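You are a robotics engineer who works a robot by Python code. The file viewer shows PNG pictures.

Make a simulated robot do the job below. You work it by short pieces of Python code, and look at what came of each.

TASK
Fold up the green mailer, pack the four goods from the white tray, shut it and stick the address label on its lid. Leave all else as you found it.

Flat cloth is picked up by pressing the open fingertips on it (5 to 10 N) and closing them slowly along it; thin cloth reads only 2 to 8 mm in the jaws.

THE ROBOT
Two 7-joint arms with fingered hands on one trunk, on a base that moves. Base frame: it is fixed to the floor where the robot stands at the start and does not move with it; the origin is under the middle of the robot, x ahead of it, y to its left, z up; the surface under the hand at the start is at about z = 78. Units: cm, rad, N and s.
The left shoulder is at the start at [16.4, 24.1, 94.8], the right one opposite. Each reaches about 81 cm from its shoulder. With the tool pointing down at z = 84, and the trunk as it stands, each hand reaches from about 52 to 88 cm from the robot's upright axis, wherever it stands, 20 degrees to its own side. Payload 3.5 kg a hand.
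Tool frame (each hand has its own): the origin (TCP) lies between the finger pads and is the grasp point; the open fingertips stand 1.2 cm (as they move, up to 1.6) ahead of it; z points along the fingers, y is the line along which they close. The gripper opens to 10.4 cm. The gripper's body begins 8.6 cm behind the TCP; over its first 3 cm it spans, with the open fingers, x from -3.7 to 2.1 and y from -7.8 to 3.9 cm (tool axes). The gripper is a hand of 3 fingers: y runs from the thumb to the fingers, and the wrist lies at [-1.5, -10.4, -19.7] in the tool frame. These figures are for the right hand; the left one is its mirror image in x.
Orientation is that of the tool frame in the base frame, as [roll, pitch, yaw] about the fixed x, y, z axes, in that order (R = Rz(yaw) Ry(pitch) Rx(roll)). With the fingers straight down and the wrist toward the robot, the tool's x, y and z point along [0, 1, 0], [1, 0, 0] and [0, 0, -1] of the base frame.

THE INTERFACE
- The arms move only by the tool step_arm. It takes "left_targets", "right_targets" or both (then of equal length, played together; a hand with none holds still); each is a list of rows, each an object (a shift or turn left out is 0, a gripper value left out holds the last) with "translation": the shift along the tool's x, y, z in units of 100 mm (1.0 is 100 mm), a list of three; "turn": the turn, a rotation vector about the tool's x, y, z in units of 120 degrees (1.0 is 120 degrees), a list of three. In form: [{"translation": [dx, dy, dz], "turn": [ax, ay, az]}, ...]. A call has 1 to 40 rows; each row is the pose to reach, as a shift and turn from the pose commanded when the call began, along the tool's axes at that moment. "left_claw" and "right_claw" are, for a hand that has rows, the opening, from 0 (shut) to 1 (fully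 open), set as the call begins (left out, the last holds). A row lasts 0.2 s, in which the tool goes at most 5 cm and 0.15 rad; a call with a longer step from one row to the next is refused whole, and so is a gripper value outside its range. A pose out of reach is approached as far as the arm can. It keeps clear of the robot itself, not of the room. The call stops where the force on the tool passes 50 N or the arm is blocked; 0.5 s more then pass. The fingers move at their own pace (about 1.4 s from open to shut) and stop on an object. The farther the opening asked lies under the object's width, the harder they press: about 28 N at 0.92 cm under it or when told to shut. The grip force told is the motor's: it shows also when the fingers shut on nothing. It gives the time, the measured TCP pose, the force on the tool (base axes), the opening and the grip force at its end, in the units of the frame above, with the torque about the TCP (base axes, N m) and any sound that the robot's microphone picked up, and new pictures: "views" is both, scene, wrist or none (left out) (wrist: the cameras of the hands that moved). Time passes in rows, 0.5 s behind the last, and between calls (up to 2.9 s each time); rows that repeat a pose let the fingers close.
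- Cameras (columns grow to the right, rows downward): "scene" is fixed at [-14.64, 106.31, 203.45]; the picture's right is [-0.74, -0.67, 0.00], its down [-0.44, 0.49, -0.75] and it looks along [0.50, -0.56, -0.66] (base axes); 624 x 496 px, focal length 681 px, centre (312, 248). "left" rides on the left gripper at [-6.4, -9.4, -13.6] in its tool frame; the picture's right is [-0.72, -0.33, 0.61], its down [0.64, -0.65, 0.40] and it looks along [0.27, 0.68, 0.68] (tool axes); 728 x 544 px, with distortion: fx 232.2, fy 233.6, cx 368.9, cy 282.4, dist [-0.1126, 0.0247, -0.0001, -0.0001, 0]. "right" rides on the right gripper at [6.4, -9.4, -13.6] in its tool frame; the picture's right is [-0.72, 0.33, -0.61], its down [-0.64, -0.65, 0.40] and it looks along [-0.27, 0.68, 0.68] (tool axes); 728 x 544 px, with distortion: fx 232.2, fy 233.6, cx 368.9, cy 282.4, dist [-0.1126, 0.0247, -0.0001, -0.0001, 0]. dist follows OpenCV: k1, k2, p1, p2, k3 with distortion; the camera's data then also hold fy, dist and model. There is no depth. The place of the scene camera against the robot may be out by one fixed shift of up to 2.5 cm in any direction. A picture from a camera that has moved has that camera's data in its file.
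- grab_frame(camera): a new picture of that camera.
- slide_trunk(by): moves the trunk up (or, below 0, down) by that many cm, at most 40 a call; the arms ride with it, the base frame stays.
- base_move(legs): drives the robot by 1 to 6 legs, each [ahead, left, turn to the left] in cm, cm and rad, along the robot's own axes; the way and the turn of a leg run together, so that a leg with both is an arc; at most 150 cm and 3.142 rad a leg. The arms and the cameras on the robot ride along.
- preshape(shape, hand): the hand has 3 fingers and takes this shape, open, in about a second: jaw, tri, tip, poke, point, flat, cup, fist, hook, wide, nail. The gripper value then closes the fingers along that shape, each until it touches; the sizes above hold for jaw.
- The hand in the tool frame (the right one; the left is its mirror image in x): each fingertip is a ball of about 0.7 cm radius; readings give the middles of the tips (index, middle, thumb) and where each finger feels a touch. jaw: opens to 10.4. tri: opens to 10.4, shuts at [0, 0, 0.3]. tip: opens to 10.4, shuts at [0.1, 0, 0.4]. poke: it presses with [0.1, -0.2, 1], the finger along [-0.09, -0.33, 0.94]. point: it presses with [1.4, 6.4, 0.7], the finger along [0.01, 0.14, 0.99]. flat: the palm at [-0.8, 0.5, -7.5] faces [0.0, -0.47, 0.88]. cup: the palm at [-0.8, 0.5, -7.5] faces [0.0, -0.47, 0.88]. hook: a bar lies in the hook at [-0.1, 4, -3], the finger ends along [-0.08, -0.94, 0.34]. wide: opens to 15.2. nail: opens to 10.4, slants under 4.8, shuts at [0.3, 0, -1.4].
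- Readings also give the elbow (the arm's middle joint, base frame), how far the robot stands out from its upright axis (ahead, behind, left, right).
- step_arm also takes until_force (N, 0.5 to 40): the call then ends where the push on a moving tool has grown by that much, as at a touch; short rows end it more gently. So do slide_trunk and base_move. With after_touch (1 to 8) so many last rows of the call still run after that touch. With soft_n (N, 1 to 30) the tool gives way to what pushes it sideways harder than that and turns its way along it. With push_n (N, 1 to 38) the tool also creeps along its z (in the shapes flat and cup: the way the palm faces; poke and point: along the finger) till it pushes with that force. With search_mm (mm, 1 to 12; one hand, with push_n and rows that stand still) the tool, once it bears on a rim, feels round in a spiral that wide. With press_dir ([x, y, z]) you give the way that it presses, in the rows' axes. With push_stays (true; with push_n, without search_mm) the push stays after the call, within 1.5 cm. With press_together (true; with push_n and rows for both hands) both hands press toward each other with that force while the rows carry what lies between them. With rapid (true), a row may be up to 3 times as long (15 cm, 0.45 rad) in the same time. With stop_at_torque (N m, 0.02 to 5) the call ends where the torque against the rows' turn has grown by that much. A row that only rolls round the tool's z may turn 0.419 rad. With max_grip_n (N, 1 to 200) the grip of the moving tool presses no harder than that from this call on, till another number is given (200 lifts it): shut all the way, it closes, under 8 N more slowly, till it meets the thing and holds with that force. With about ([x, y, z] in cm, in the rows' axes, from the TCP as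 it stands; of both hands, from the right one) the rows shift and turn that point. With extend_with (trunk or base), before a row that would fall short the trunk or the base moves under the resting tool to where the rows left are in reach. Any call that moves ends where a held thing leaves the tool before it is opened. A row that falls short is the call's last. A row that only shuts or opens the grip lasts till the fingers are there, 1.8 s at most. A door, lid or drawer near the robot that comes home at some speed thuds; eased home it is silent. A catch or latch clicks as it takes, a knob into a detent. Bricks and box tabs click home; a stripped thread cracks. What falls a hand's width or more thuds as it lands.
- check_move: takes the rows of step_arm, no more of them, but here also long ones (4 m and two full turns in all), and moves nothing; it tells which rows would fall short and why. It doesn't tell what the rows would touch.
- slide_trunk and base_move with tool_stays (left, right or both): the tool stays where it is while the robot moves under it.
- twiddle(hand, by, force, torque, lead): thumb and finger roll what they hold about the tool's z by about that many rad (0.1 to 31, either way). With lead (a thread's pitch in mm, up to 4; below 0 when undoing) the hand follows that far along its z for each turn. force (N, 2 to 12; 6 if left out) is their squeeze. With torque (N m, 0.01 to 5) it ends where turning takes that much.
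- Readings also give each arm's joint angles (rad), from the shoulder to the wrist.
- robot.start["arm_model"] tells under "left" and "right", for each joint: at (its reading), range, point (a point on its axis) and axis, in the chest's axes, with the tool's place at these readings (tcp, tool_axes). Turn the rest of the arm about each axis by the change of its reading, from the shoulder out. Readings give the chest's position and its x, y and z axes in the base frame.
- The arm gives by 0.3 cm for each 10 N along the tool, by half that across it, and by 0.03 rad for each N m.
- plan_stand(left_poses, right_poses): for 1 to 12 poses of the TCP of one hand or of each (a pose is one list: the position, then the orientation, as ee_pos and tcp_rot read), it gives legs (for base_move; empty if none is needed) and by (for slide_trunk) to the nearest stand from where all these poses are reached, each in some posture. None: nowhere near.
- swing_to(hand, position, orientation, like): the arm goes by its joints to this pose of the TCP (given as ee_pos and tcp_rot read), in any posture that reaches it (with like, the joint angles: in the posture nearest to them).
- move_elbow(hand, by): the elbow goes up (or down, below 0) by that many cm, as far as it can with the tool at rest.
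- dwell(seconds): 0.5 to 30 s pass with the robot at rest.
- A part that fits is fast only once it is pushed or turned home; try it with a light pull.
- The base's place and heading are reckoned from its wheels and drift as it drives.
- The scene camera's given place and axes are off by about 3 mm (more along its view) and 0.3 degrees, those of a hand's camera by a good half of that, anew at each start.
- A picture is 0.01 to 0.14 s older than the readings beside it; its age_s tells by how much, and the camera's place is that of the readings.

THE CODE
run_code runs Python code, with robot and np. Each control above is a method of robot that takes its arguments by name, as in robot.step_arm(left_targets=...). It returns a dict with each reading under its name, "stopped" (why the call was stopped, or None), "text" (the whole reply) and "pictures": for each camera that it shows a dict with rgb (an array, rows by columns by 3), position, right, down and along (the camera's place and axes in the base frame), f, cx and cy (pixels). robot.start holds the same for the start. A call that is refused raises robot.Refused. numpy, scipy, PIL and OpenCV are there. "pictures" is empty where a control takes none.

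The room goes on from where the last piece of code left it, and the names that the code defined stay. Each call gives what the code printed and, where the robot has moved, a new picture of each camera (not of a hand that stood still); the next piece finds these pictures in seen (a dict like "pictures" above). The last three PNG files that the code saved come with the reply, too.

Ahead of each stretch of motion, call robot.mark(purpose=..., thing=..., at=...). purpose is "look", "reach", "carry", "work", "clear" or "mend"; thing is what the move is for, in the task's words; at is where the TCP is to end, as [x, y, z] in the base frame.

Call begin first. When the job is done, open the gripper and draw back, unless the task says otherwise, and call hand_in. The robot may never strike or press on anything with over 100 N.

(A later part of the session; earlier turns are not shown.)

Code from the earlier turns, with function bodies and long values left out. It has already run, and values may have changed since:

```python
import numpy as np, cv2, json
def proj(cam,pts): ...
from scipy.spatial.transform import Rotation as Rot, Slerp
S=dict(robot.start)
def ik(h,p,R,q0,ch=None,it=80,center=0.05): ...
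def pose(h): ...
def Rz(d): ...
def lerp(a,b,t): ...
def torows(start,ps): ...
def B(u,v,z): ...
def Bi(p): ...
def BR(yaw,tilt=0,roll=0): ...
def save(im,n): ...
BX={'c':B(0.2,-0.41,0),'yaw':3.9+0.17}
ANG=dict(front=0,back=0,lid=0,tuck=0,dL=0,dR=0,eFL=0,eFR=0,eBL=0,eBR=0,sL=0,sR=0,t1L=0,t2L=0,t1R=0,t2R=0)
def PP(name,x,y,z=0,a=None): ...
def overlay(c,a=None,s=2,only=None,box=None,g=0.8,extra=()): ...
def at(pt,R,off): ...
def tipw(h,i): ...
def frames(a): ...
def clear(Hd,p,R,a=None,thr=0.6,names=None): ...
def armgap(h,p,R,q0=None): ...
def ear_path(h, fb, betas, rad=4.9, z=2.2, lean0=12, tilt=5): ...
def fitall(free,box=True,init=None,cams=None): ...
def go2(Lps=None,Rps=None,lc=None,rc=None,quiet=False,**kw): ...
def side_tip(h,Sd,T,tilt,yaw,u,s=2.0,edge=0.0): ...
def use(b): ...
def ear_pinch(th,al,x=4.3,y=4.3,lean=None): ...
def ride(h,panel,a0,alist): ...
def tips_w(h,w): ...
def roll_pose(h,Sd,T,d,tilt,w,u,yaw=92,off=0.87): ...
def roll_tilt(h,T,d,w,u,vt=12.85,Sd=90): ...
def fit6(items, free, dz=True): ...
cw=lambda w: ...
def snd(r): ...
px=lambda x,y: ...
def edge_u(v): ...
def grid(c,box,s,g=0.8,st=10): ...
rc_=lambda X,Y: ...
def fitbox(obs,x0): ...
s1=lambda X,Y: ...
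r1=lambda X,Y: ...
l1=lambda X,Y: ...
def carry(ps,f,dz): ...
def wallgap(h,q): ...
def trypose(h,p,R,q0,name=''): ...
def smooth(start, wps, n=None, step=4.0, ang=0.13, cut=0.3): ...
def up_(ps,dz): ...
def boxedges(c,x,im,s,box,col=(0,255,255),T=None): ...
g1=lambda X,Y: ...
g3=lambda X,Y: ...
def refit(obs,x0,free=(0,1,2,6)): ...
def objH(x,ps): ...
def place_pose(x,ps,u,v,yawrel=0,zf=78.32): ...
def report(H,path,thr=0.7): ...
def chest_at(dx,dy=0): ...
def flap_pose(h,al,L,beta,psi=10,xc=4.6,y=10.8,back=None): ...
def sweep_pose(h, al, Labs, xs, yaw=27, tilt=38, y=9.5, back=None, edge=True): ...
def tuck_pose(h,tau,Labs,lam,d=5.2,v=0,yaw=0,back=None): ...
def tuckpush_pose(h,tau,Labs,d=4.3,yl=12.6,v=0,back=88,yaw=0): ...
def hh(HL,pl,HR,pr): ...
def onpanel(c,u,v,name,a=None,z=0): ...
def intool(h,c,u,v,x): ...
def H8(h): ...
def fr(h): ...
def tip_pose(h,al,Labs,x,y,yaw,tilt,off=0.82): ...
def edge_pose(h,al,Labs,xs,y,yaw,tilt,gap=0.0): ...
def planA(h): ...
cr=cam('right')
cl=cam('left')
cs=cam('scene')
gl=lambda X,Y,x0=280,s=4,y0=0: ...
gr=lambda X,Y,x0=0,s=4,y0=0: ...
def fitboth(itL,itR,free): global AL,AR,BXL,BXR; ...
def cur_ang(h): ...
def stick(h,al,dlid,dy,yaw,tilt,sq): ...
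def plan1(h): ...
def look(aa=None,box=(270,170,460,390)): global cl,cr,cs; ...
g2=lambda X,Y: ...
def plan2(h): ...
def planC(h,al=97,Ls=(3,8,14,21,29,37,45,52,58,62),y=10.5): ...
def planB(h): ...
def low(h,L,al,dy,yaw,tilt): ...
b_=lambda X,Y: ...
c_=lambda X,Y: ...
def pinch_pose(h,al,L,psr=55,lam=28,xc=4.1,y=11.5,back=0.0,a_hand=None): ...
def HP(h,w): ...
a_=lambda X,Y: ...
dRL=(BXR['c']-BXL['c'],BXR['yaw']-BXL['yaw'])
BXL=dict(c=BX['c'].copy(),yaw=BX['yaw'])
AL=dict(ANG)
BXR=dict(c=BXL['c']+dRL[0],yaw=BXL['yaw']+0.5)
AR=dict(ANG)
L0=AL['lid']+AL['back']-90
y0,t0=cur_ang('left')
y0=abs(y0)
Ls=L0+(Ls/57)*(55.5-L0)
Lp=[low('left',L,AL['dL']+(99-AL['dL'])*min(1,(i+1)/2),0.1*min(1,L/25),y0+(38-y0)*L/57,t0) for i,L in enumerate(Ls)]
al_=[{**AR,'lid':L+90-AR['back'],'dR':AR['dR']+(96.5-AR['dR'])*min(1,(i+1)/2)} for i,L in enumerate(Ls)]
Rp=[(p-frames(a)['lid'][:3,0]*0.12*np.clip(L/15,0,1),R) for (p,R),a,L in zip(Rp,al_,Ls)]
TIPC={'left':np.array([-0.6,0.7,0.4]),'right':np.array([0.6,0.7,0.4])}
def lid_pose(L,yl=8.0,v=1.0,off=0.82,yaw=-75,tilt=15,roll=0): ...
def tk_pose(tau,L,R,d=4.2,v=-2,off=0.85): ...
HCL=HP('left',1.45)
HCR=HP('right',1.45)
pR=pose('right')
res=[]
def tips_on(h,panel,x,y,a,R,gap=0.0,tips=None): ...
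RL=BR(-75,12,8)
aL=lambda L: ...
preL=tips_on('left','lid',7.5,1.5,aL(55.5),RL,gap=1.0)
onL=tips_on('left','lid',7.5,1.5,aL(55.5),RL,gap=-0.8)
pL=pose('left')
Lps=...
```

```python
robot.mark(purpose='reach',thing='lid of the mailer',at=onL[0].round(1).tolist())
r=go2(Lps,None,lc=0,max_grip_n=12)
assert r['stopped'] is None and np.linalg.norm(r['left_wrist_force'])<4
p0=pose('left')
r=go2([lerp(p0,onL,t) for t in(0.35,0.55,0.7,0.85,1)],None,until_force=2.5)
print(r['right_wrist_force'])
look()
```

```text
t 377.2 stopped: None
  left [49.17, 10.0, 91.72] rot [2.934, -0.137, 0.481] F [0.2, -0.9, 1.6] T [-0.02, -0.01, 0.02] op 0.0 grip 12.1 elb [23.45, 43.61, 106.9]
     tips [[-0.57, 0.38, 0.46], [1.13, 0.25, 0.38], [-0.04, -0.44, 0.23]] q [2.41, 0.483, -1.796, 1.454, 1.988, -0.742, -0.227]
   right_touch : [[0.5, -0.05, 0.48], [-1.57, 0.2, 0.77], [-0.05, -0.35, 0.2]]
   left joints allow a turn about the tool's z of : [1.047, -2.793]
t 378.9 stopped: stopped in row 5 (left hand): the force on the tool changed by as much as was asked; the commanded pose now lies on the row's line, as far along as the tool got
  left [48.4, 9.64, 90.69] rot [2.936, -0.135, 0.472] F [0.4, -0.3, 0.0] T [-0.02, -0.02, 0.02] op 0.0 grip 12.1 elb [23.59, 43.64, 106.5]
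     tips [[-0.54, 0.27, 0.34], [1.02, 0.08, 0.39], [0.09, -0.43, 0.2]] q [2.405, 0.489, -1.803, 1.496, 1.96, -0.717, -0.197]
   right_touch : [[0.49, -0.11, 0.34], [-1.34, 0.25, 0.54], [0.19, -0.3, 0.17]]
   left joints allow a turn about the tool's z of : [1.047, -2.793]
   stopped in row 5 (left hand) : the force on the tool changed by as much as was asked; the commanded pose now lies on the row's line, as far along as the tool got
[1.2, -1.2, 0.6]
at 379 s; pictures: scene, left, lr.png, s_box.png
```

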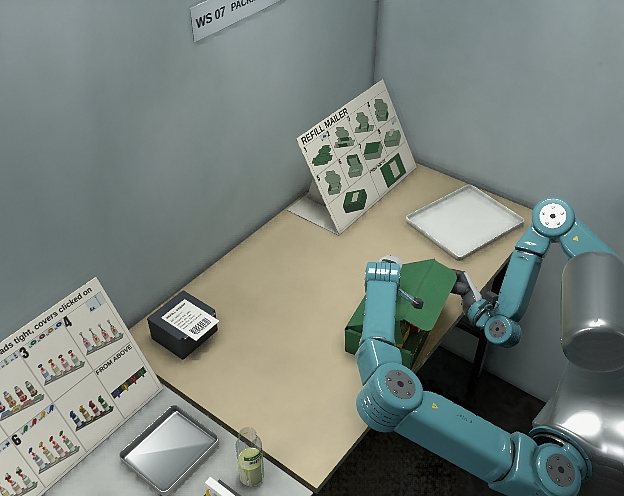

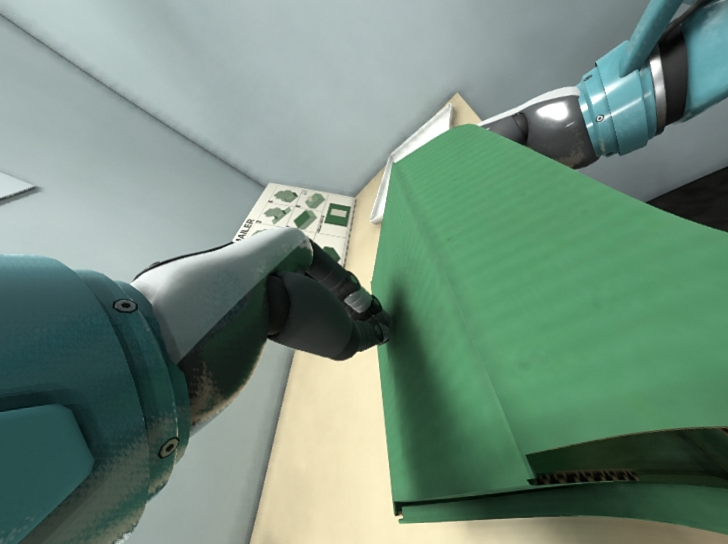

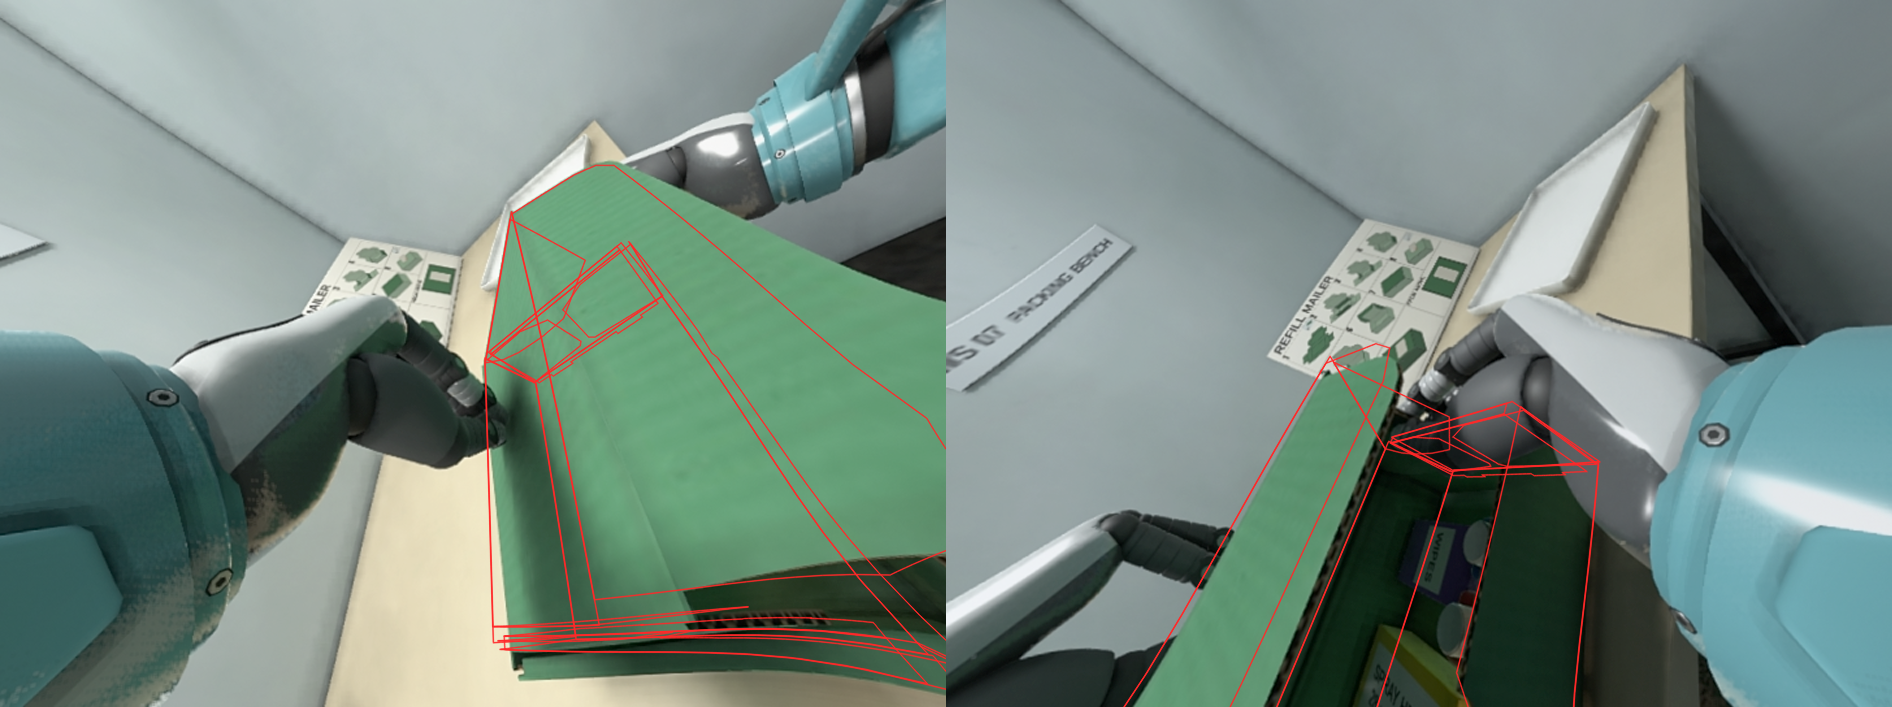

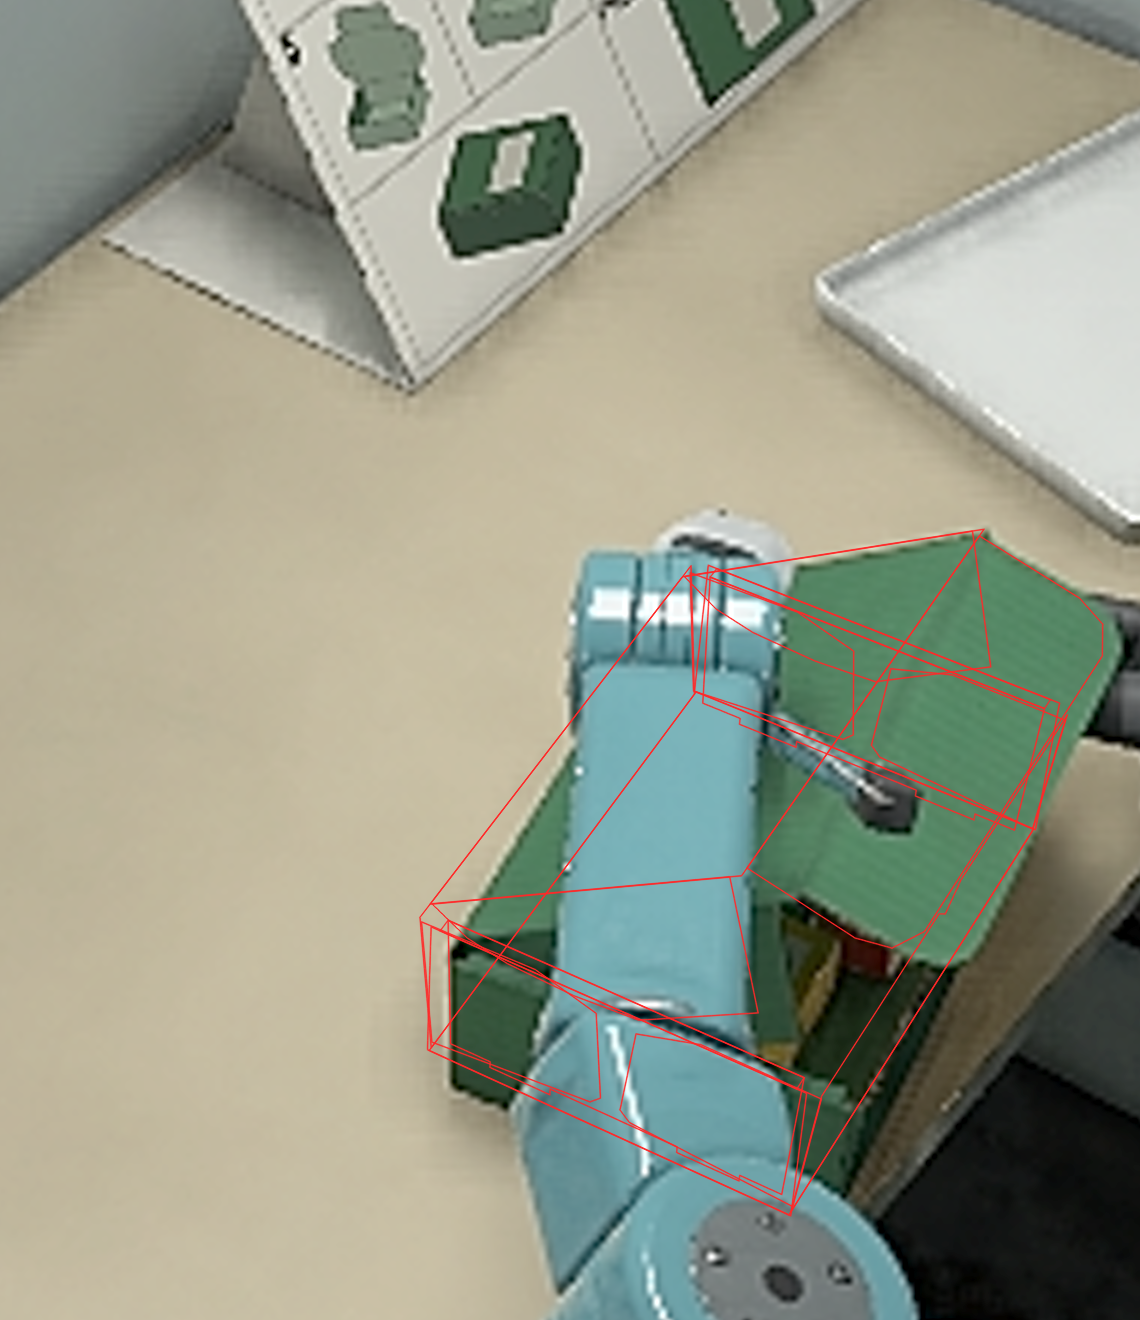

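```python
save(grid(cl,(330,100,728,544),4,g=0.7),'z1.png')
save(grid(cs,(335,245,465,380),11,st=5,g=0.6),'z2.png')
save(grid(cr,(140,260,520,544),5,g=0.5),'z3.png')
```

```text
at 379 s; pictures: z1.png, z2.png, z3.png
```

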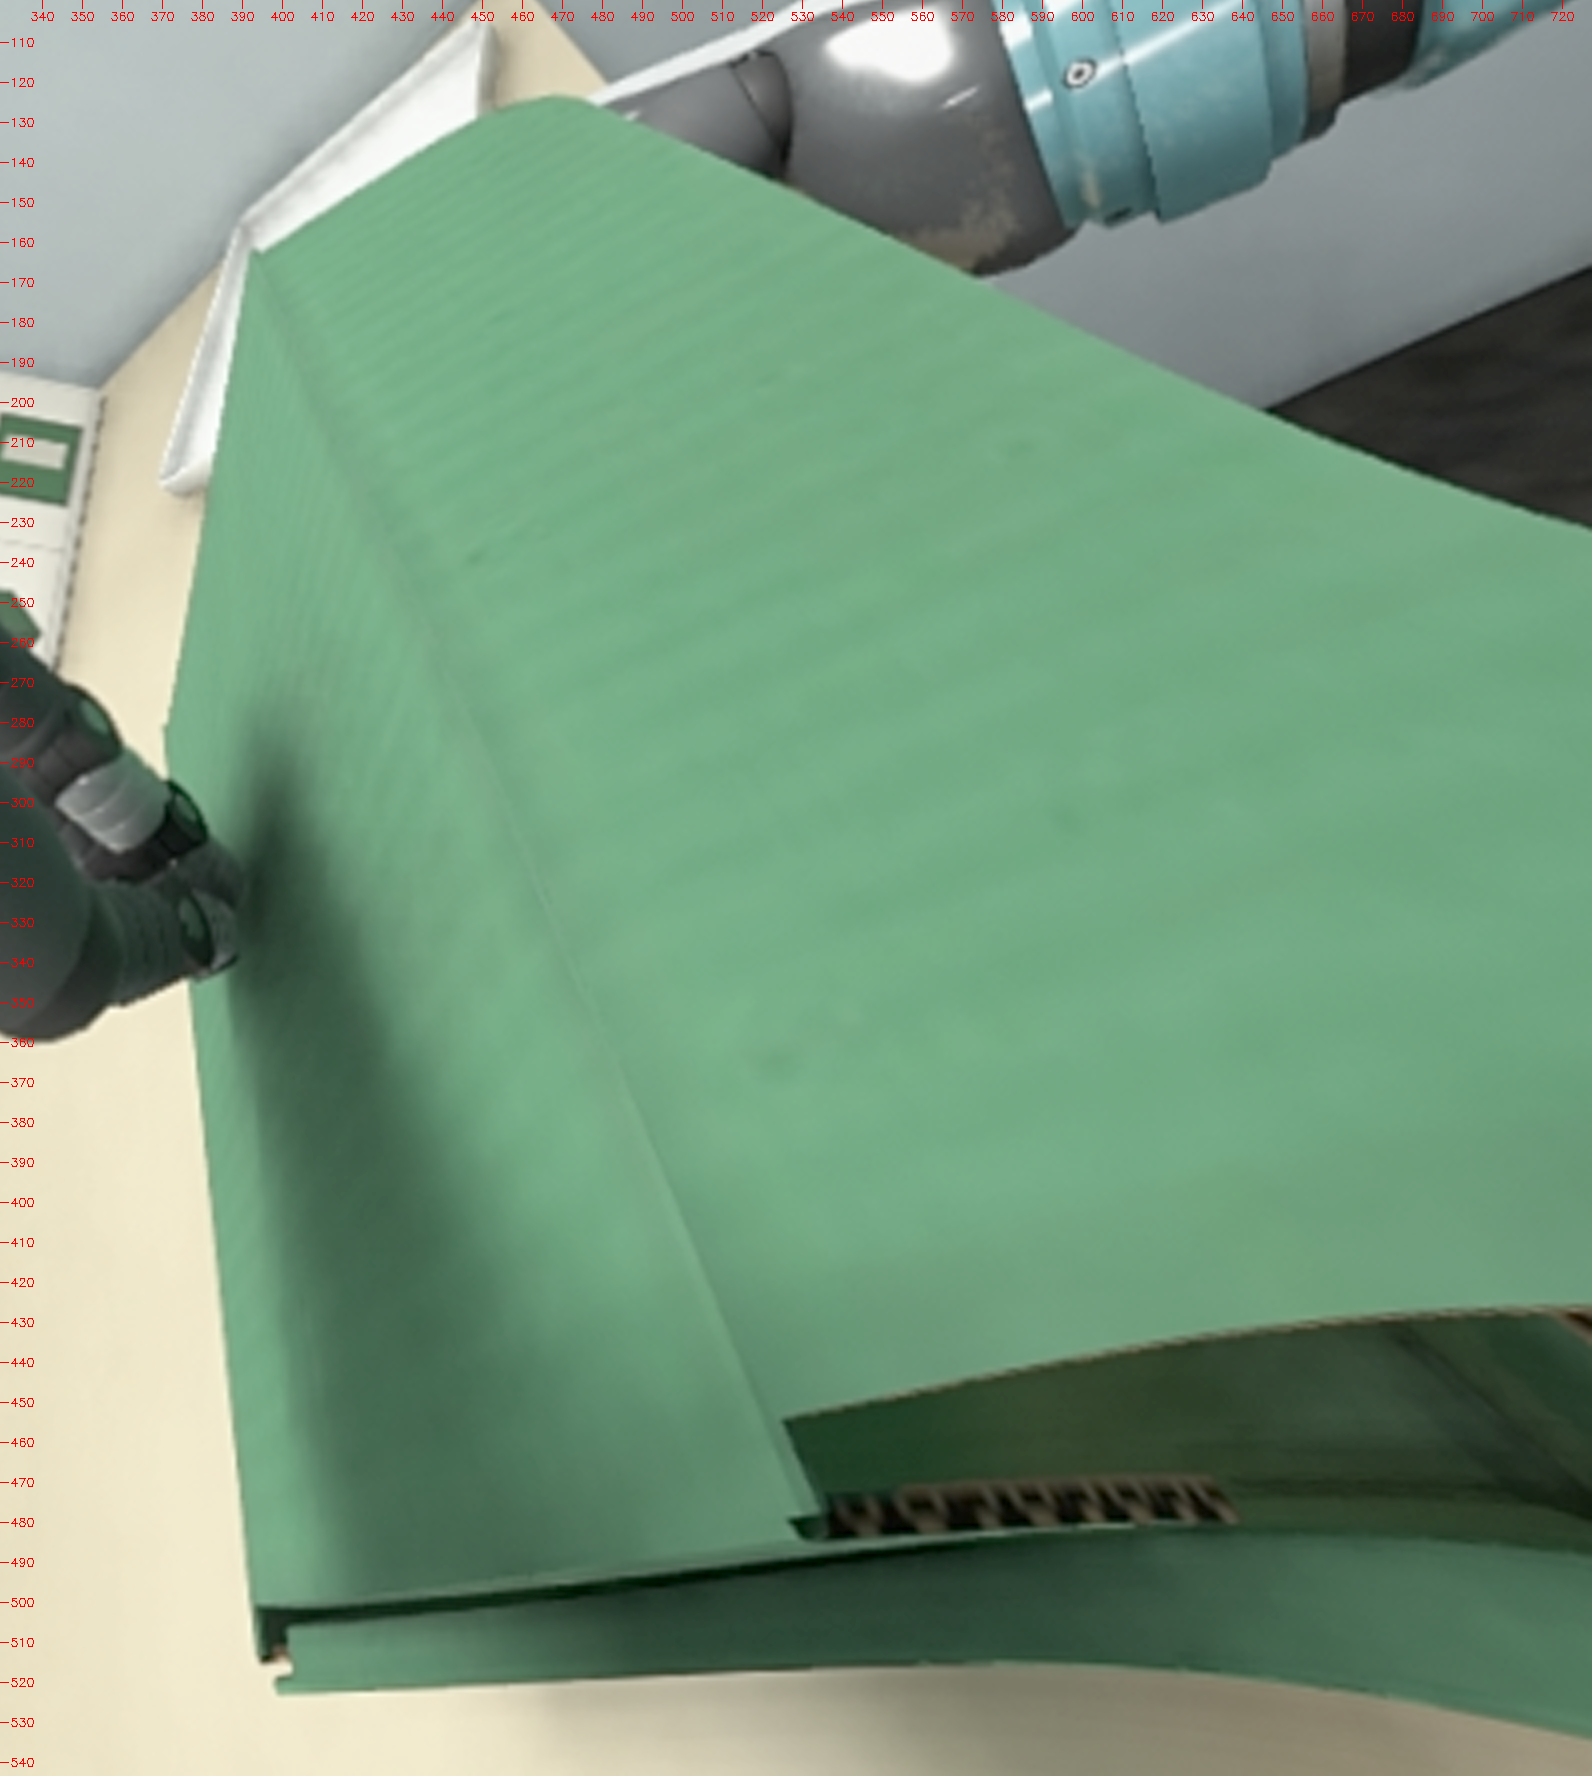

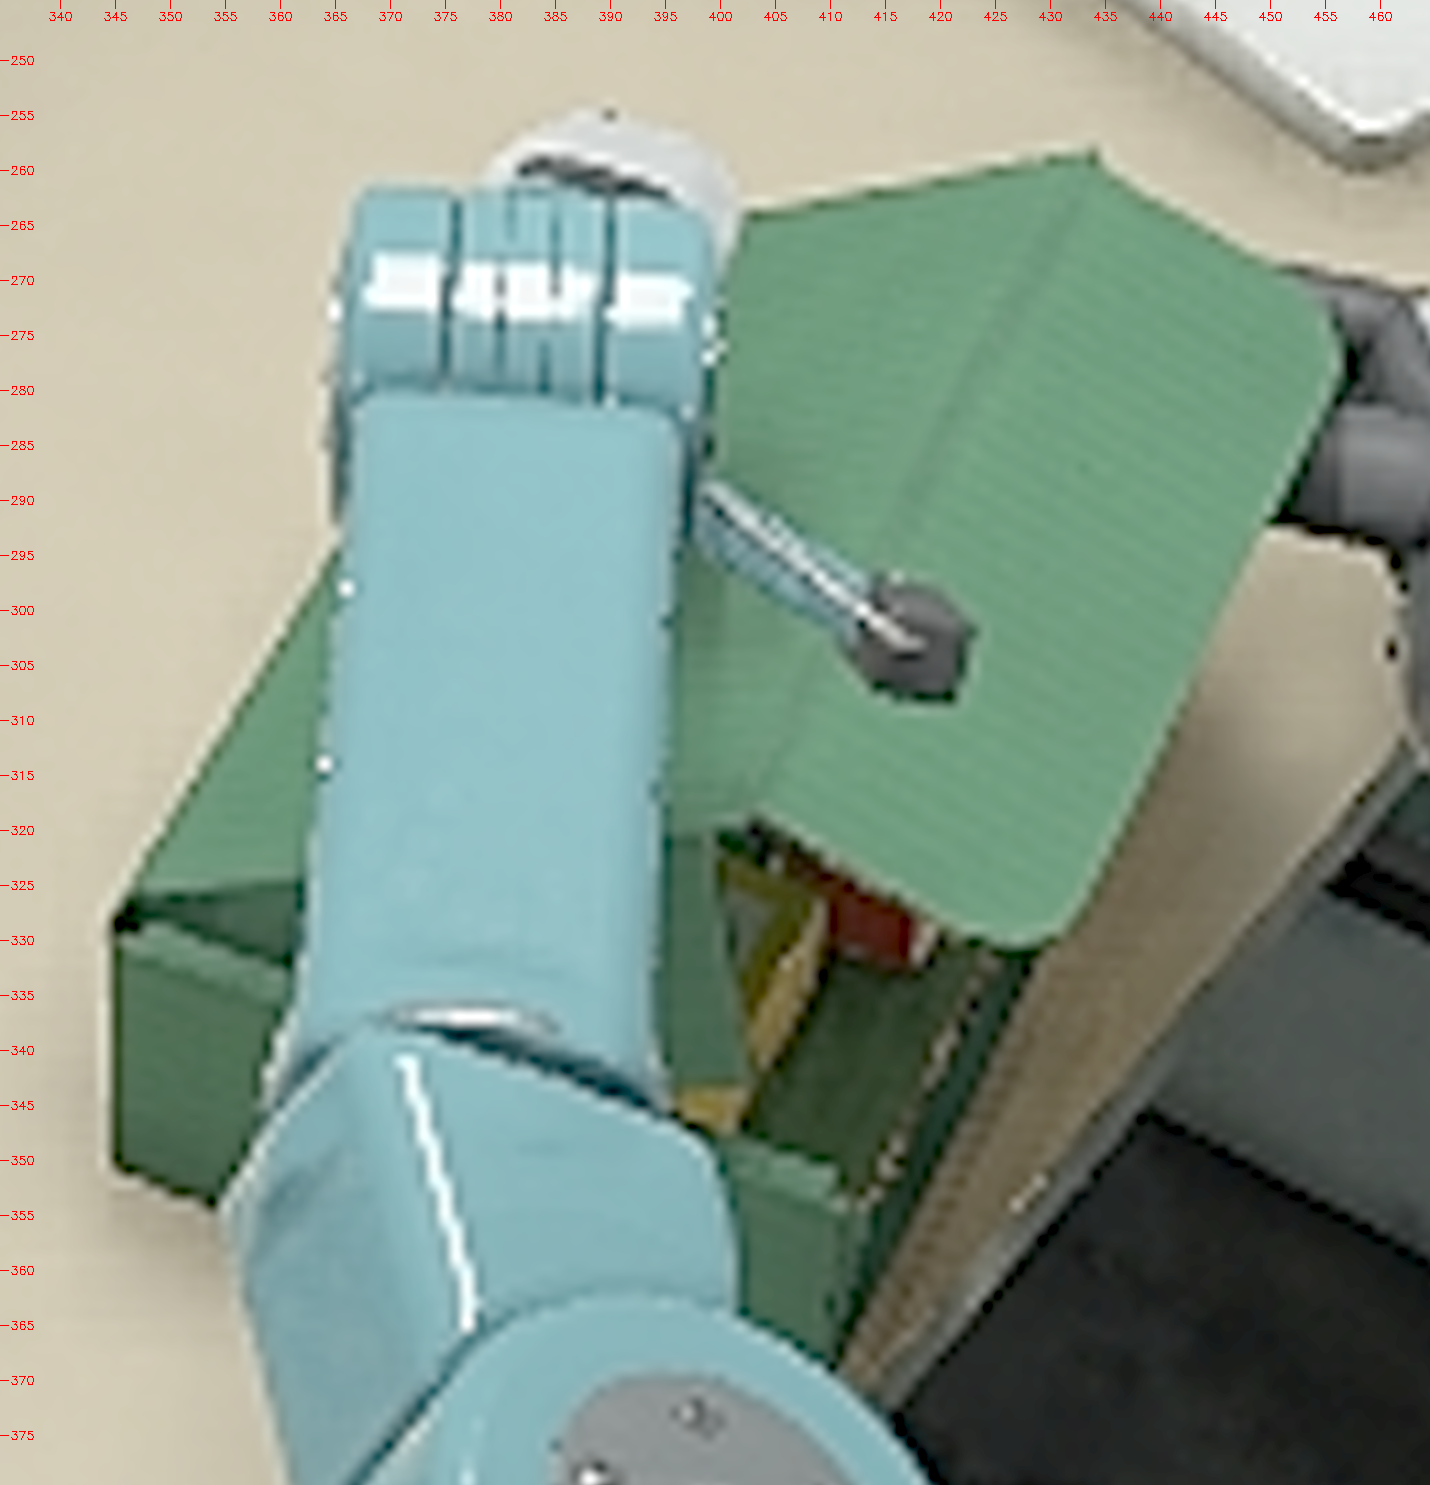

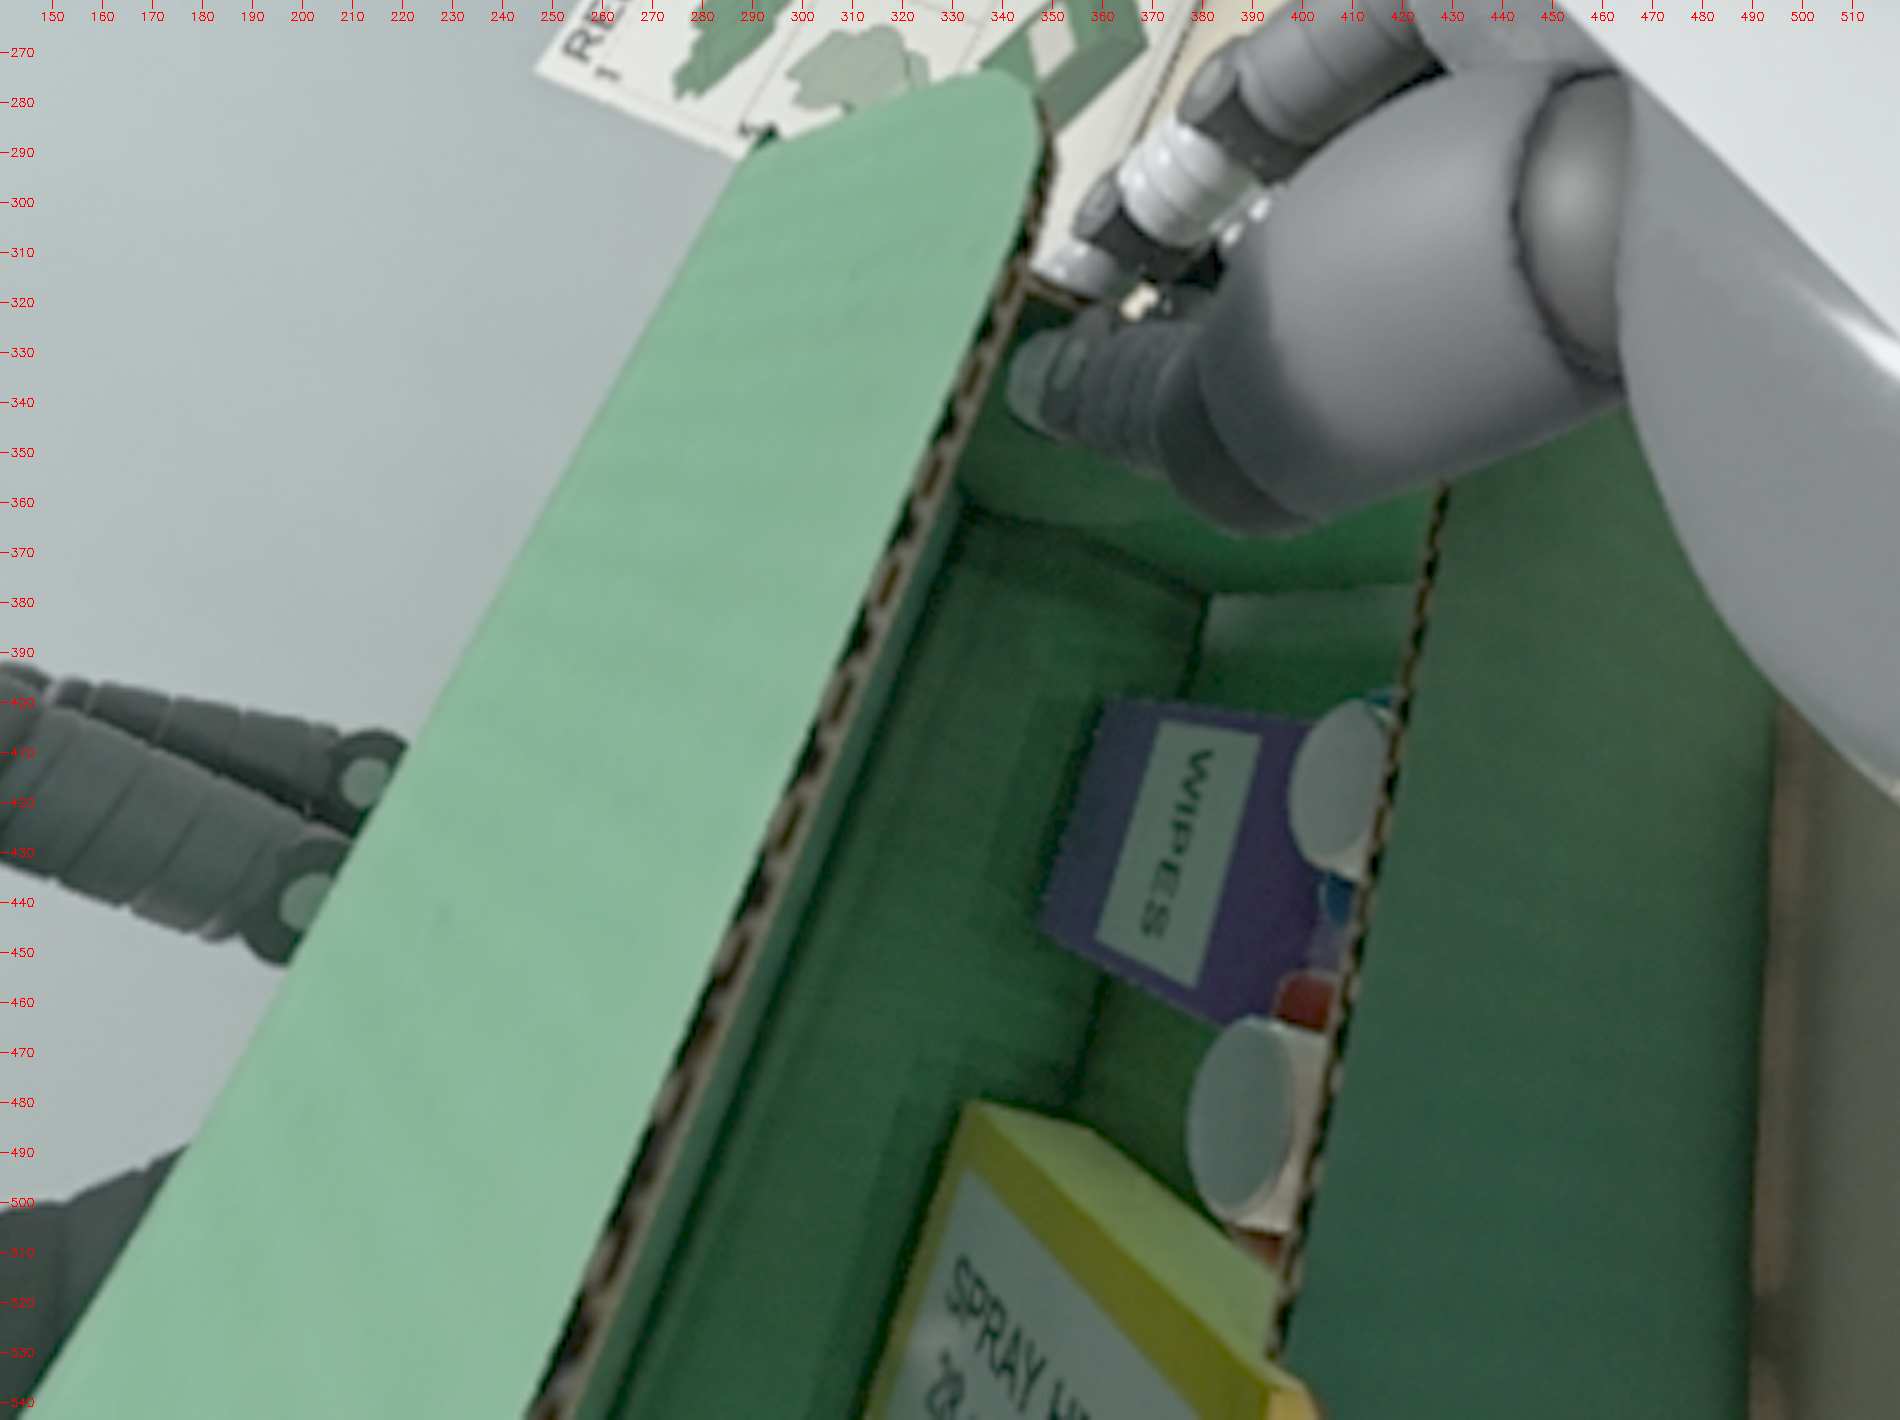

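```python
a_=lambda X,Y:gl(X,Y,330,4,100);c_=lambda X,Y:gl(X,Y,335,11,245)
itL=[(cl,'lid',(15.4,-10.9,-0.12),a_(252,250)),(cl,'lid',(15.4,10.45,-0.12),a_(783,1420)),(cl,'lid',(0,10.9,-0.12),a_(257,1605)),(cl,'back',(7.33,-11.7,-0.12),a_(164,728)),(cl,'back',(7.33,11.7,-0.12),a_(260,1662)),(cl,'dL',(6.4,-12.5,0),a_(1232,1497)),(cl,'sL',(7.45,Bi(PP('sL',7.4,8))[0]>0 and 8 or -8,-0.12),a_(277,1692))]
print(Bi(PP('back',7.33,11.7)))
sc=[(cs,'lid',(15.4,-10.9,-0.12),c_(1097,152)),(cs,'lid',(15.4,10.45,-0.12),c_(757,817)),(cs,'base',(8,11.99,-0.15),c_(113,1165)),(cs,'dL',(6.4,-12.5,0),c_(748,1085))]
use(BXL);ANG.update(dL=88)
s=fit6(itL,['lid']);print(s.fun.round(1));BXL=dict(c=BX['c'].copy(),yaw=BX['yaw'])
print([ (proj(c,PP(n,*xy))-np.array(uv)).round(1) for c,n,xy,uv in sc])
F=frames(ANG)['lid']
for i in range(3): print((np.linalg.inv(F)@np.r_[tipw('left',i),1])[:3].round(2))
print('r thumb',(np.linalg.inv(frames({**ANG,'dR':92})['dR'])@np.r_[tipw('right',2),1])[:3].round(2))
BXR=dict(c=BXL['c']+dRL[0],yaw=BXL['yaw']+0.5)
use(BXR);a=overlay(cr,s=1.3);use(BXL);save(np.hstack([overlay(cl,s=1.3),a]),'lr.png')
print('front corners',B(-7.92,11.87,0).round(1),B(-7.92,-11.87,0).round(1))
```

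```text
[ 8.66 11.7   7.2 ]
{'lid': np.float64(63.1)} [45.27  7.83 78.38] 15.5 rms 1.2
[ 1.2  1.6 -0.8 -1.1 -2.3 -0.4 -0.6  0.8 -1.  -0.5  1.1  1.   2.1 -0.1  0.4]
[array([-1. , -0.1]), array([-1.9, -1. ]), array([0.1, 0.2]), array([-0.3, -0.3])]
[ 7.26  0.48 -1.  ]
[ 6.07  0.96 -1.9 ]
[ 6.91  1.3  -1.32]
r thumb [ 4.03 11.66  0.71]
front corners [34.5 17.1 78.4] [40.8 -5.7 78.4]
at 379 s; pictures: lr.png
```

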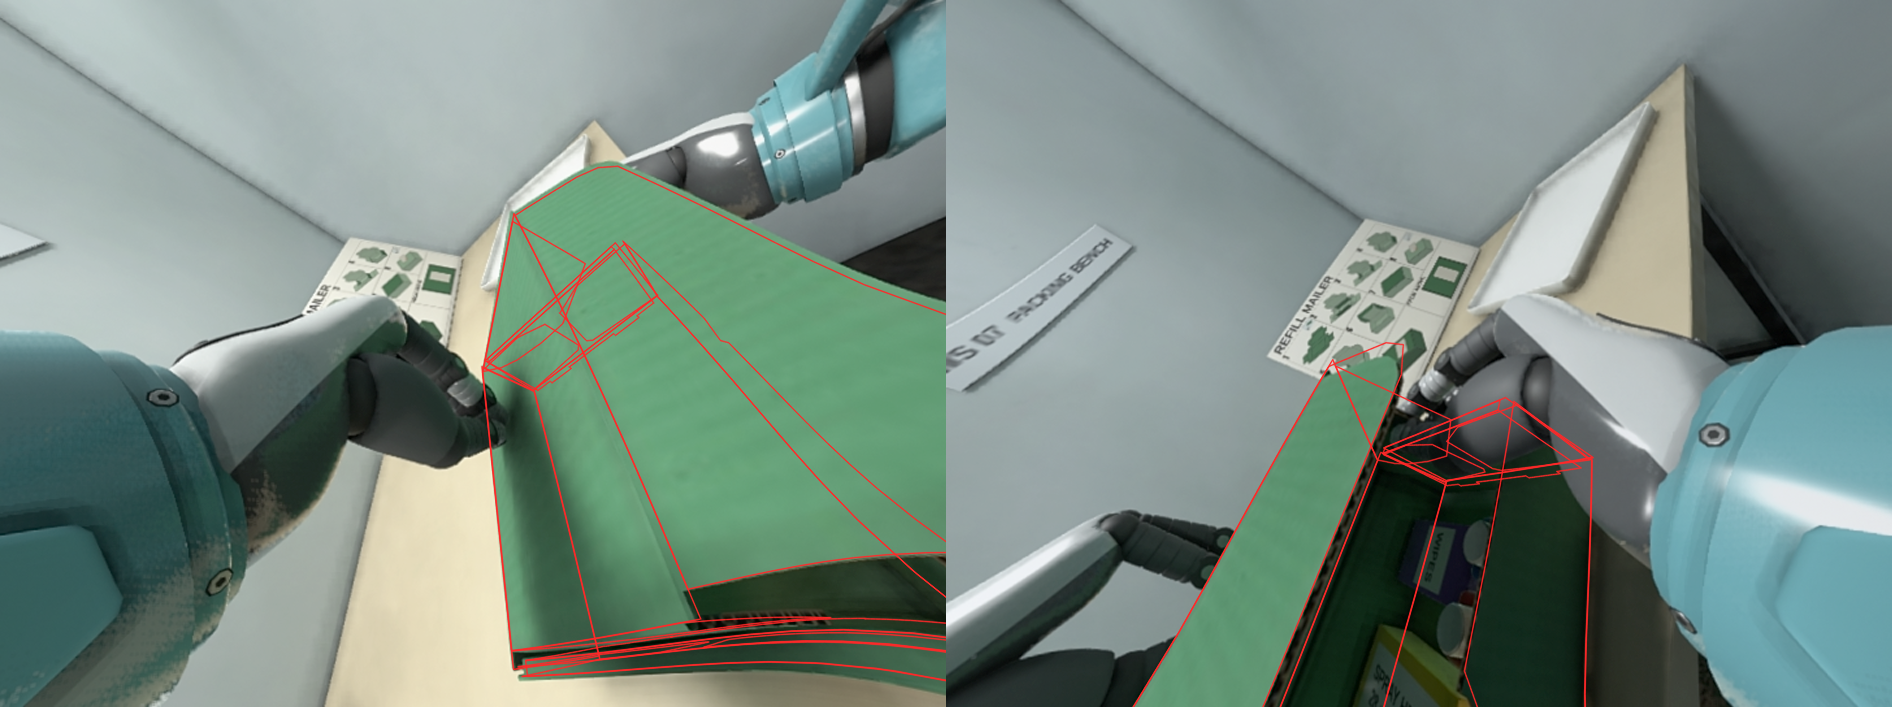

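```python
ANG.update(dL=89,dR=90,tuck=50);L1=ANG['lid']+ANG['back']-90;print(L1)
use(BXR);pR=pose('right');print(Bi(pR[0]).round(1))
RT=BR(18,42)@Rot.from_euler('z',90,degrees=True).as_matrix()
aT=lambda tau,L:{'lid':L+90-ANG['back'],'tuck':tau}
preT=tips_on('right','tuck',4.3,-1.5,aT(50,L1),RT,gap=1.0);print(Bi(preT[0]).round(1))
w1=(B(-7.6,-11.6,10.3),lerp(pR,preT,0.08)[1]);w2=(B(-9.5,-15,12.5),lerp(pR,preT,0.3)[1]);w3=(B(-10,-13,18.5),lerp(pR,preT,0.62)[1]);w4=(preT[0]+Rz(15)@np.array([-0.3,-3,1.3]),lerp(pR,preT,0.95)[1])
Rps=[pR]+smooth(pR,[w1,w2,w3,w4,preT],n=13)
q=np.array(S['right_joint angles'])
for ps in Rps:
    q,ep,er,m=ik('right',*ps,q,center=0.02,it=40);print(Bi(ps[0]).round(1),clear(HP('right',3.2),*ps,thr=0.9),q.round(2),round(ep,1),round(hh(HCL,pose('left'),HCR,ps),1))
pushk=[(50,58),(62,59.5),(75,61),(88,62),(100,62.5),(99,67),(98,71)]
Tps=[tips_on('right','tuck',4.0,-1.5,aT(*k),RT) for k in pushk]
for k,ps in zip(pushk,Tps): print(k,Bi(ps[0]).round(1),clear(HCR,*ps,a=aT(*k),thr=0.9),'tip',Bi(PP('tuck',6.55,0,0,aT(*k))).round(2))
print(robot.check_move(right_targets=torows(pR,Rps+Tps))['text'])
```

```text
57.32099603621393
[ -3.5 -10.5  10. ]
[-9.3 -1.3 16.8]
[ -3.5 -10.5  10. ] {'index/dR': 0.4, 'middle/dR': 0.2, 'middle/sR': 0.5, 'middle/t1R': 0.5, 'middle/t2R': 0.7} [ 2.45  0.16 -2.42  2.22 -2.74  1.9   1.11] 0.0 10.3
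[ -4.8 -10.8  10.1] {'index/dR': 0.7, 'middle/dR': 0.5, 'middle/sR': 0.7, 'middle/t1R': 0.7, 'thumb/dR': 0.9} [ 2.51  0.13 -2.47  2.28 -2.69  1.89  1.17] 0.0 11.2
[ -7.  -11.7  10.5] {} [ 2.57  0.18 -2.48  2.39 -2.68  1.88  1.15] 0.0 13.1
[ -8.5 -13.1  11.3] {} [ 2.62  0.34 -2.45  2.49 -2.72  1.84  0.97] 0.0 14.8
[ -9.1 -14.1  12.5] {} [ 2.6   0.54 -2.32  2.51 -2.74  1.79  0.69] 0.9 15.6
[ -9.5 -14.2  13.9] {} [ 2.55  0.7  -2.12  2.51 -2.67  1.75  0.41] 1.6 15.8
[ -9.8 -14.   15.6] {} [ 2.51  0.77 -1.93  2.51 -2.54  1.74  0.2 ] 1.2 15.7
[ -9.8 -12.9  16.9] {} [ 2.51  0.76 -1.8   2.51 -2.38  1.74  0.06] 0.0 15.0
[ -9.9 -11.5  17.8] {} [ 2.53  0.72 -1.72  2.45 -2.24  1.75 -0.03] 0.0 14.0
[-9.8 -9.5 18.3] {} [ 2.56  0.64 -1.68  2.39 -2.11  1.76 -0.1 ] 0.0 12.9
[-9.7 -7.  18.2] {} [ 2.59  0.55 -1.66  2.31 -1.99  1.76 -0.14] 0.0 11.4
[-9.6 -4.3 17.8] {} [ 2.62  0.44 -1.66  2.23 -1.89  1.75 -0.17] 0.0 10.0
[-9.4 -2.3 17.2] {} [ 2.63  0.36 -1.67  2.17 -1.84  1.75 -0.17] 0.0 9.3
[-9.3 -1.3 16.8] {} [ 2.64  0.32 -1.68  2.15 -1.83  1.74 -0.17] 0.0 9.1
(50, 58) [-8.8 -1.3 15.7] {'index/tuck': 0.7, 'middle/tuck': -0.0, 'thumb/tuck': 0.7} tip [-10.63   0.    13.34]
(62, 59.5) [-8.8 -1.3 14.3] {'index/tuck': 0.3, 'middle/tuck': -0.0, 'thumb/tuck': 0.6} tip [-10.19  -0.    11.6 ]
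(75, 61) [-8.5 -1.3 12.9] {'index/tuck': -0.0, 'middle/tuck': 0.1, 'thumb/tuck': 0.5} tip [-9.36  0.    9.96]
(88, 62) [-8.2 -1.3 12. ] {'index/tuck': -0.0, 'middle/tuck': 0.5, 'thumb/tuck': 0.6} tip [-8.21 -0.    8.76]
(100, 62.5) [-7.7 -1.3 11.3] {'index/tuck': -0.0, 'middle/tuck': 0.8, 'thumb/tuck': 0.8} tip [-6.97 -0.    8.07]
(99, 67) [-8.  -1.3 10.1] {'index/tuck': -0.0, 'middle/tuck': 0.9, 'thumb/tuck': 0.8} tip [-7.1   0.    6.86]
(98, 71) [-8.2 -1.3  8.9] {'index/tuck': -0.0, 'middle/front': -0.0, 'thumb/front': 0.8, 'thumb/tuck': 0.9} tip [-7.15  0.    5.79]
right hand would fall short: row 5, 6, 7, 8, 9 (row 5: joint 4 at its end (1 is at the shoulder); short by 0.8 cm and 0.052 rad; another posture of the arm reaches the last pose; with extend_with the robot looks for a place from which the rows are in reach)
right fingertips at the last pose, as now bent (base frame): [[38.6, 4.1, 87.6], [37.5, 3.0, 86.1], [37.5, 4.7, 87.2]]
at 379 s; pictures: scene
```

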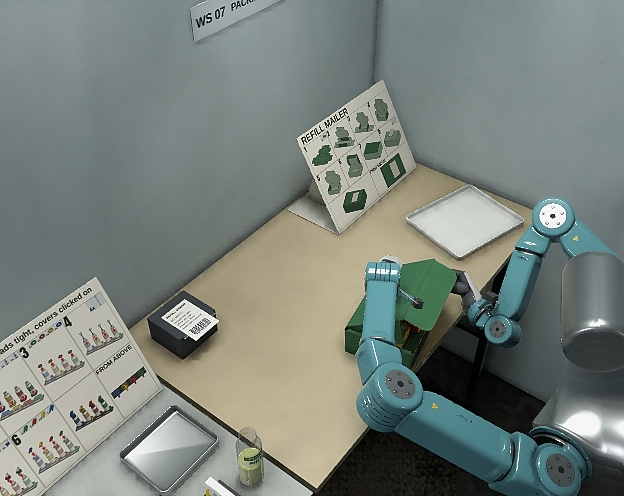

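```python
use(BXR)
RT=BR(11,42)@Rot.from_euler('z',90,degrees=True).as_matrix()
preT=tips_on('right','tuck',3.9,-1.5,aT(50,L1),RT,gap=1.0)
vax=Rz(BX['yaw'])[:,1];pit=lambda d,R:Rot.from_rotvec(vax*np.radians(d)).as_matrix()@R
w1=(B(-7.0,-11.3,10.3),pit(4,pR[1]));w2=(B(-7.6,-14.3,12.3),pit(20,pR[1]));w3=(B(-7.4,-13.2,18.8),pit(38,pR[1]));w4=(preT[0]+Rz(15)@np.array([0,-3,1.5]),lerp(w3,preT,0.8)[1])
Rps=[pR]+smooth(pR,[w1,w2,w3,w4,preT],n=13)
q=np.array(S['right_joint angles'])
for ps in Rps:
    q,ep,er,m=ik('right',*ps,q,center=0.02,it=40);print(Bi(ps[0]).round(1),clear(HP('right',3.2),*ps,thr=0.9),q.round(2),round(ep,1),round(hh(HCL,pose('left'),HCR,ps),1))
pushk=[(50,58),(62,59.5),(75,61),(88,62),(100,62.5),(99,67),(98,70)]
Tps=[tips_on('right','tuck',3.6,-1.5,aT(*k),RT) for k in pushk]
for k,ps in zip(pushk,Tps): print(k,Bi(ps[0]).round(1),clear(HCR,*ps,a=aT(*k),thr=0.9),'tip',Bi(PP('tuck',6.55,0,0,aT(*k))).round(2))
print(robot.check_move(right_targets=torows(pR,Rps+Tps))['text'])
```

```text
[ -3.5 -10.5  10. ] {'index/dR': 0.4, 'middle/dR': 0.2, 'middle/sR': 0.5, 'middle/t1R': 0.5, 'middle/t2R': 0.7} [ 2.45  0.16 -2.42  2.22 -2.74  1.9   1.11] 0.0 10.3
[ -4.8 -10.8  10.1] {'index/dR': 0.7, 'middle/dR': 0.4, 'middle/sR': 0.7, 'middle/t1R': 0.7, 'middle/t2R': 0.9, 'thumb/dR': 0.9} [ 2.51  0.13 -2.46  2.28 -2.68  1.89  1.17] 0.0 11.2
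[ -6.5 -11.6  10.5] {} [ 2.57  0.2  -2.44  2.38 -2.64  1.86  1.12] 0.0 12.7
[ -7.3 -12.6  11.2] {'thumb/tuck': 0.7} [ 2.59  0.34 -2.36  2.43 -2.62  1.81  0.95] 0.0 13.6
[ -7.4 -13.4  12.1] {'thumb/tuck': 0.1} [ 2.57  0.48 -2.22  2.44 -2.57  1.77  0.72] 0.0 14.0
[ -7.5 -13.8  13.4] {'thumb/tuck': 0.2} [ 2.55  0.59 -2.07  2.43 -2.47  1.75  0.52] 0.0 14.1
[ -7.5 -13.8  14.9] {} [ 2.54  0.64 -1.93  2.39 -2.33  1.74  0.34] 0.0 14.0
[ -7.5 -13.2  16.6] {} [ 2.56  0.63 -1.82  2.33 -2.18  1.75  0.2 ] 0.0 13.5
[ -7.7 -11.8  17.9] {} [ 2.58  0.59 -1.75  2.26 -2.05  1.76  0.1 ] 0.0 12.6
[-8.  -9.8 18.6] {} [ 2.62  0.53 -1.72  2.21 -1.94  1.78  0.02] 0.0 11.4
[-8.4 -7.1 18.5] {} [ 2.65  0.44 -1.71  2.17 -1.86  1.78 -0.02] 0.0 10.3
[-8.8 -4.3 18.1] {} [ 2.67  0.35 -1.71  2.12 -1.8   1.78 -0.06] 0.0 9.4
[-8.9 -2.2 17.4] {} [ 2.68  0.27 -1.72  2.09 -1.77  1.78 -0.07] 0.0 8.9
[-8.9 -1.3 16.9] {} [ 2.68  0.24 -1.72  2.07 -1.76  1.77 -0.08] 0.0 8.8
(50, 58) [-8.4 -1.3 15.8] {'index/tuck': 0.7, 'middle/tuck': -0.0, 'thumb/tuck': 0.6} tip [-10.63   0.    13.34]
(62, 59.5) [-8.4 -1.3 14.4] {'index/tuck': 0.3, 'middle/tuck': -0.0, 'thumb/tuck': 0.5} tip [-10.19  -0.    11.6 ]
(75, 61) [-8.2 -1.3 13.1] {'index/tuck': -0.0, 'middle/tuck': 0.1, 'thumb/tuck': 0.3} tip [-9.36  0.    9.96]
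(88, 62) [-7.9 -1.3 12.3] {'index/tuck': -0.0, 'middle/tuck': 0.5, 'thumb/tuck': 0.5} tip [-8.21 -0.    8.76]
(100, 62.5) [-7.5 -1.3 11.7] {'index/tuck': -0.0, 'middle/tuck': 0.8, 'thumb/tuck': 0.6} tip [-6.97 -0.    8.07]
(99, 67) [-7.9 -1.3 10.4] {'index/tuck': -0.0, 'thumb/tuck': 0.7} tip [-7.1   0.    6.86]
(98, 70) [-8.1 -1.3  9.6] {'index/tuck': -0.0, 'middle/front': 0.6, 'thumb/tuck': 0.7} tip [-7.17  0.    6.06]
every row is in reach
right fingertips at the last pose, as now bent (base frame): [[38.8, 4.1, 88.3], [37.6, 3.1, 86.8], [37.7, 4.8, 87.9]]
at 379 s; pictures: scene
```

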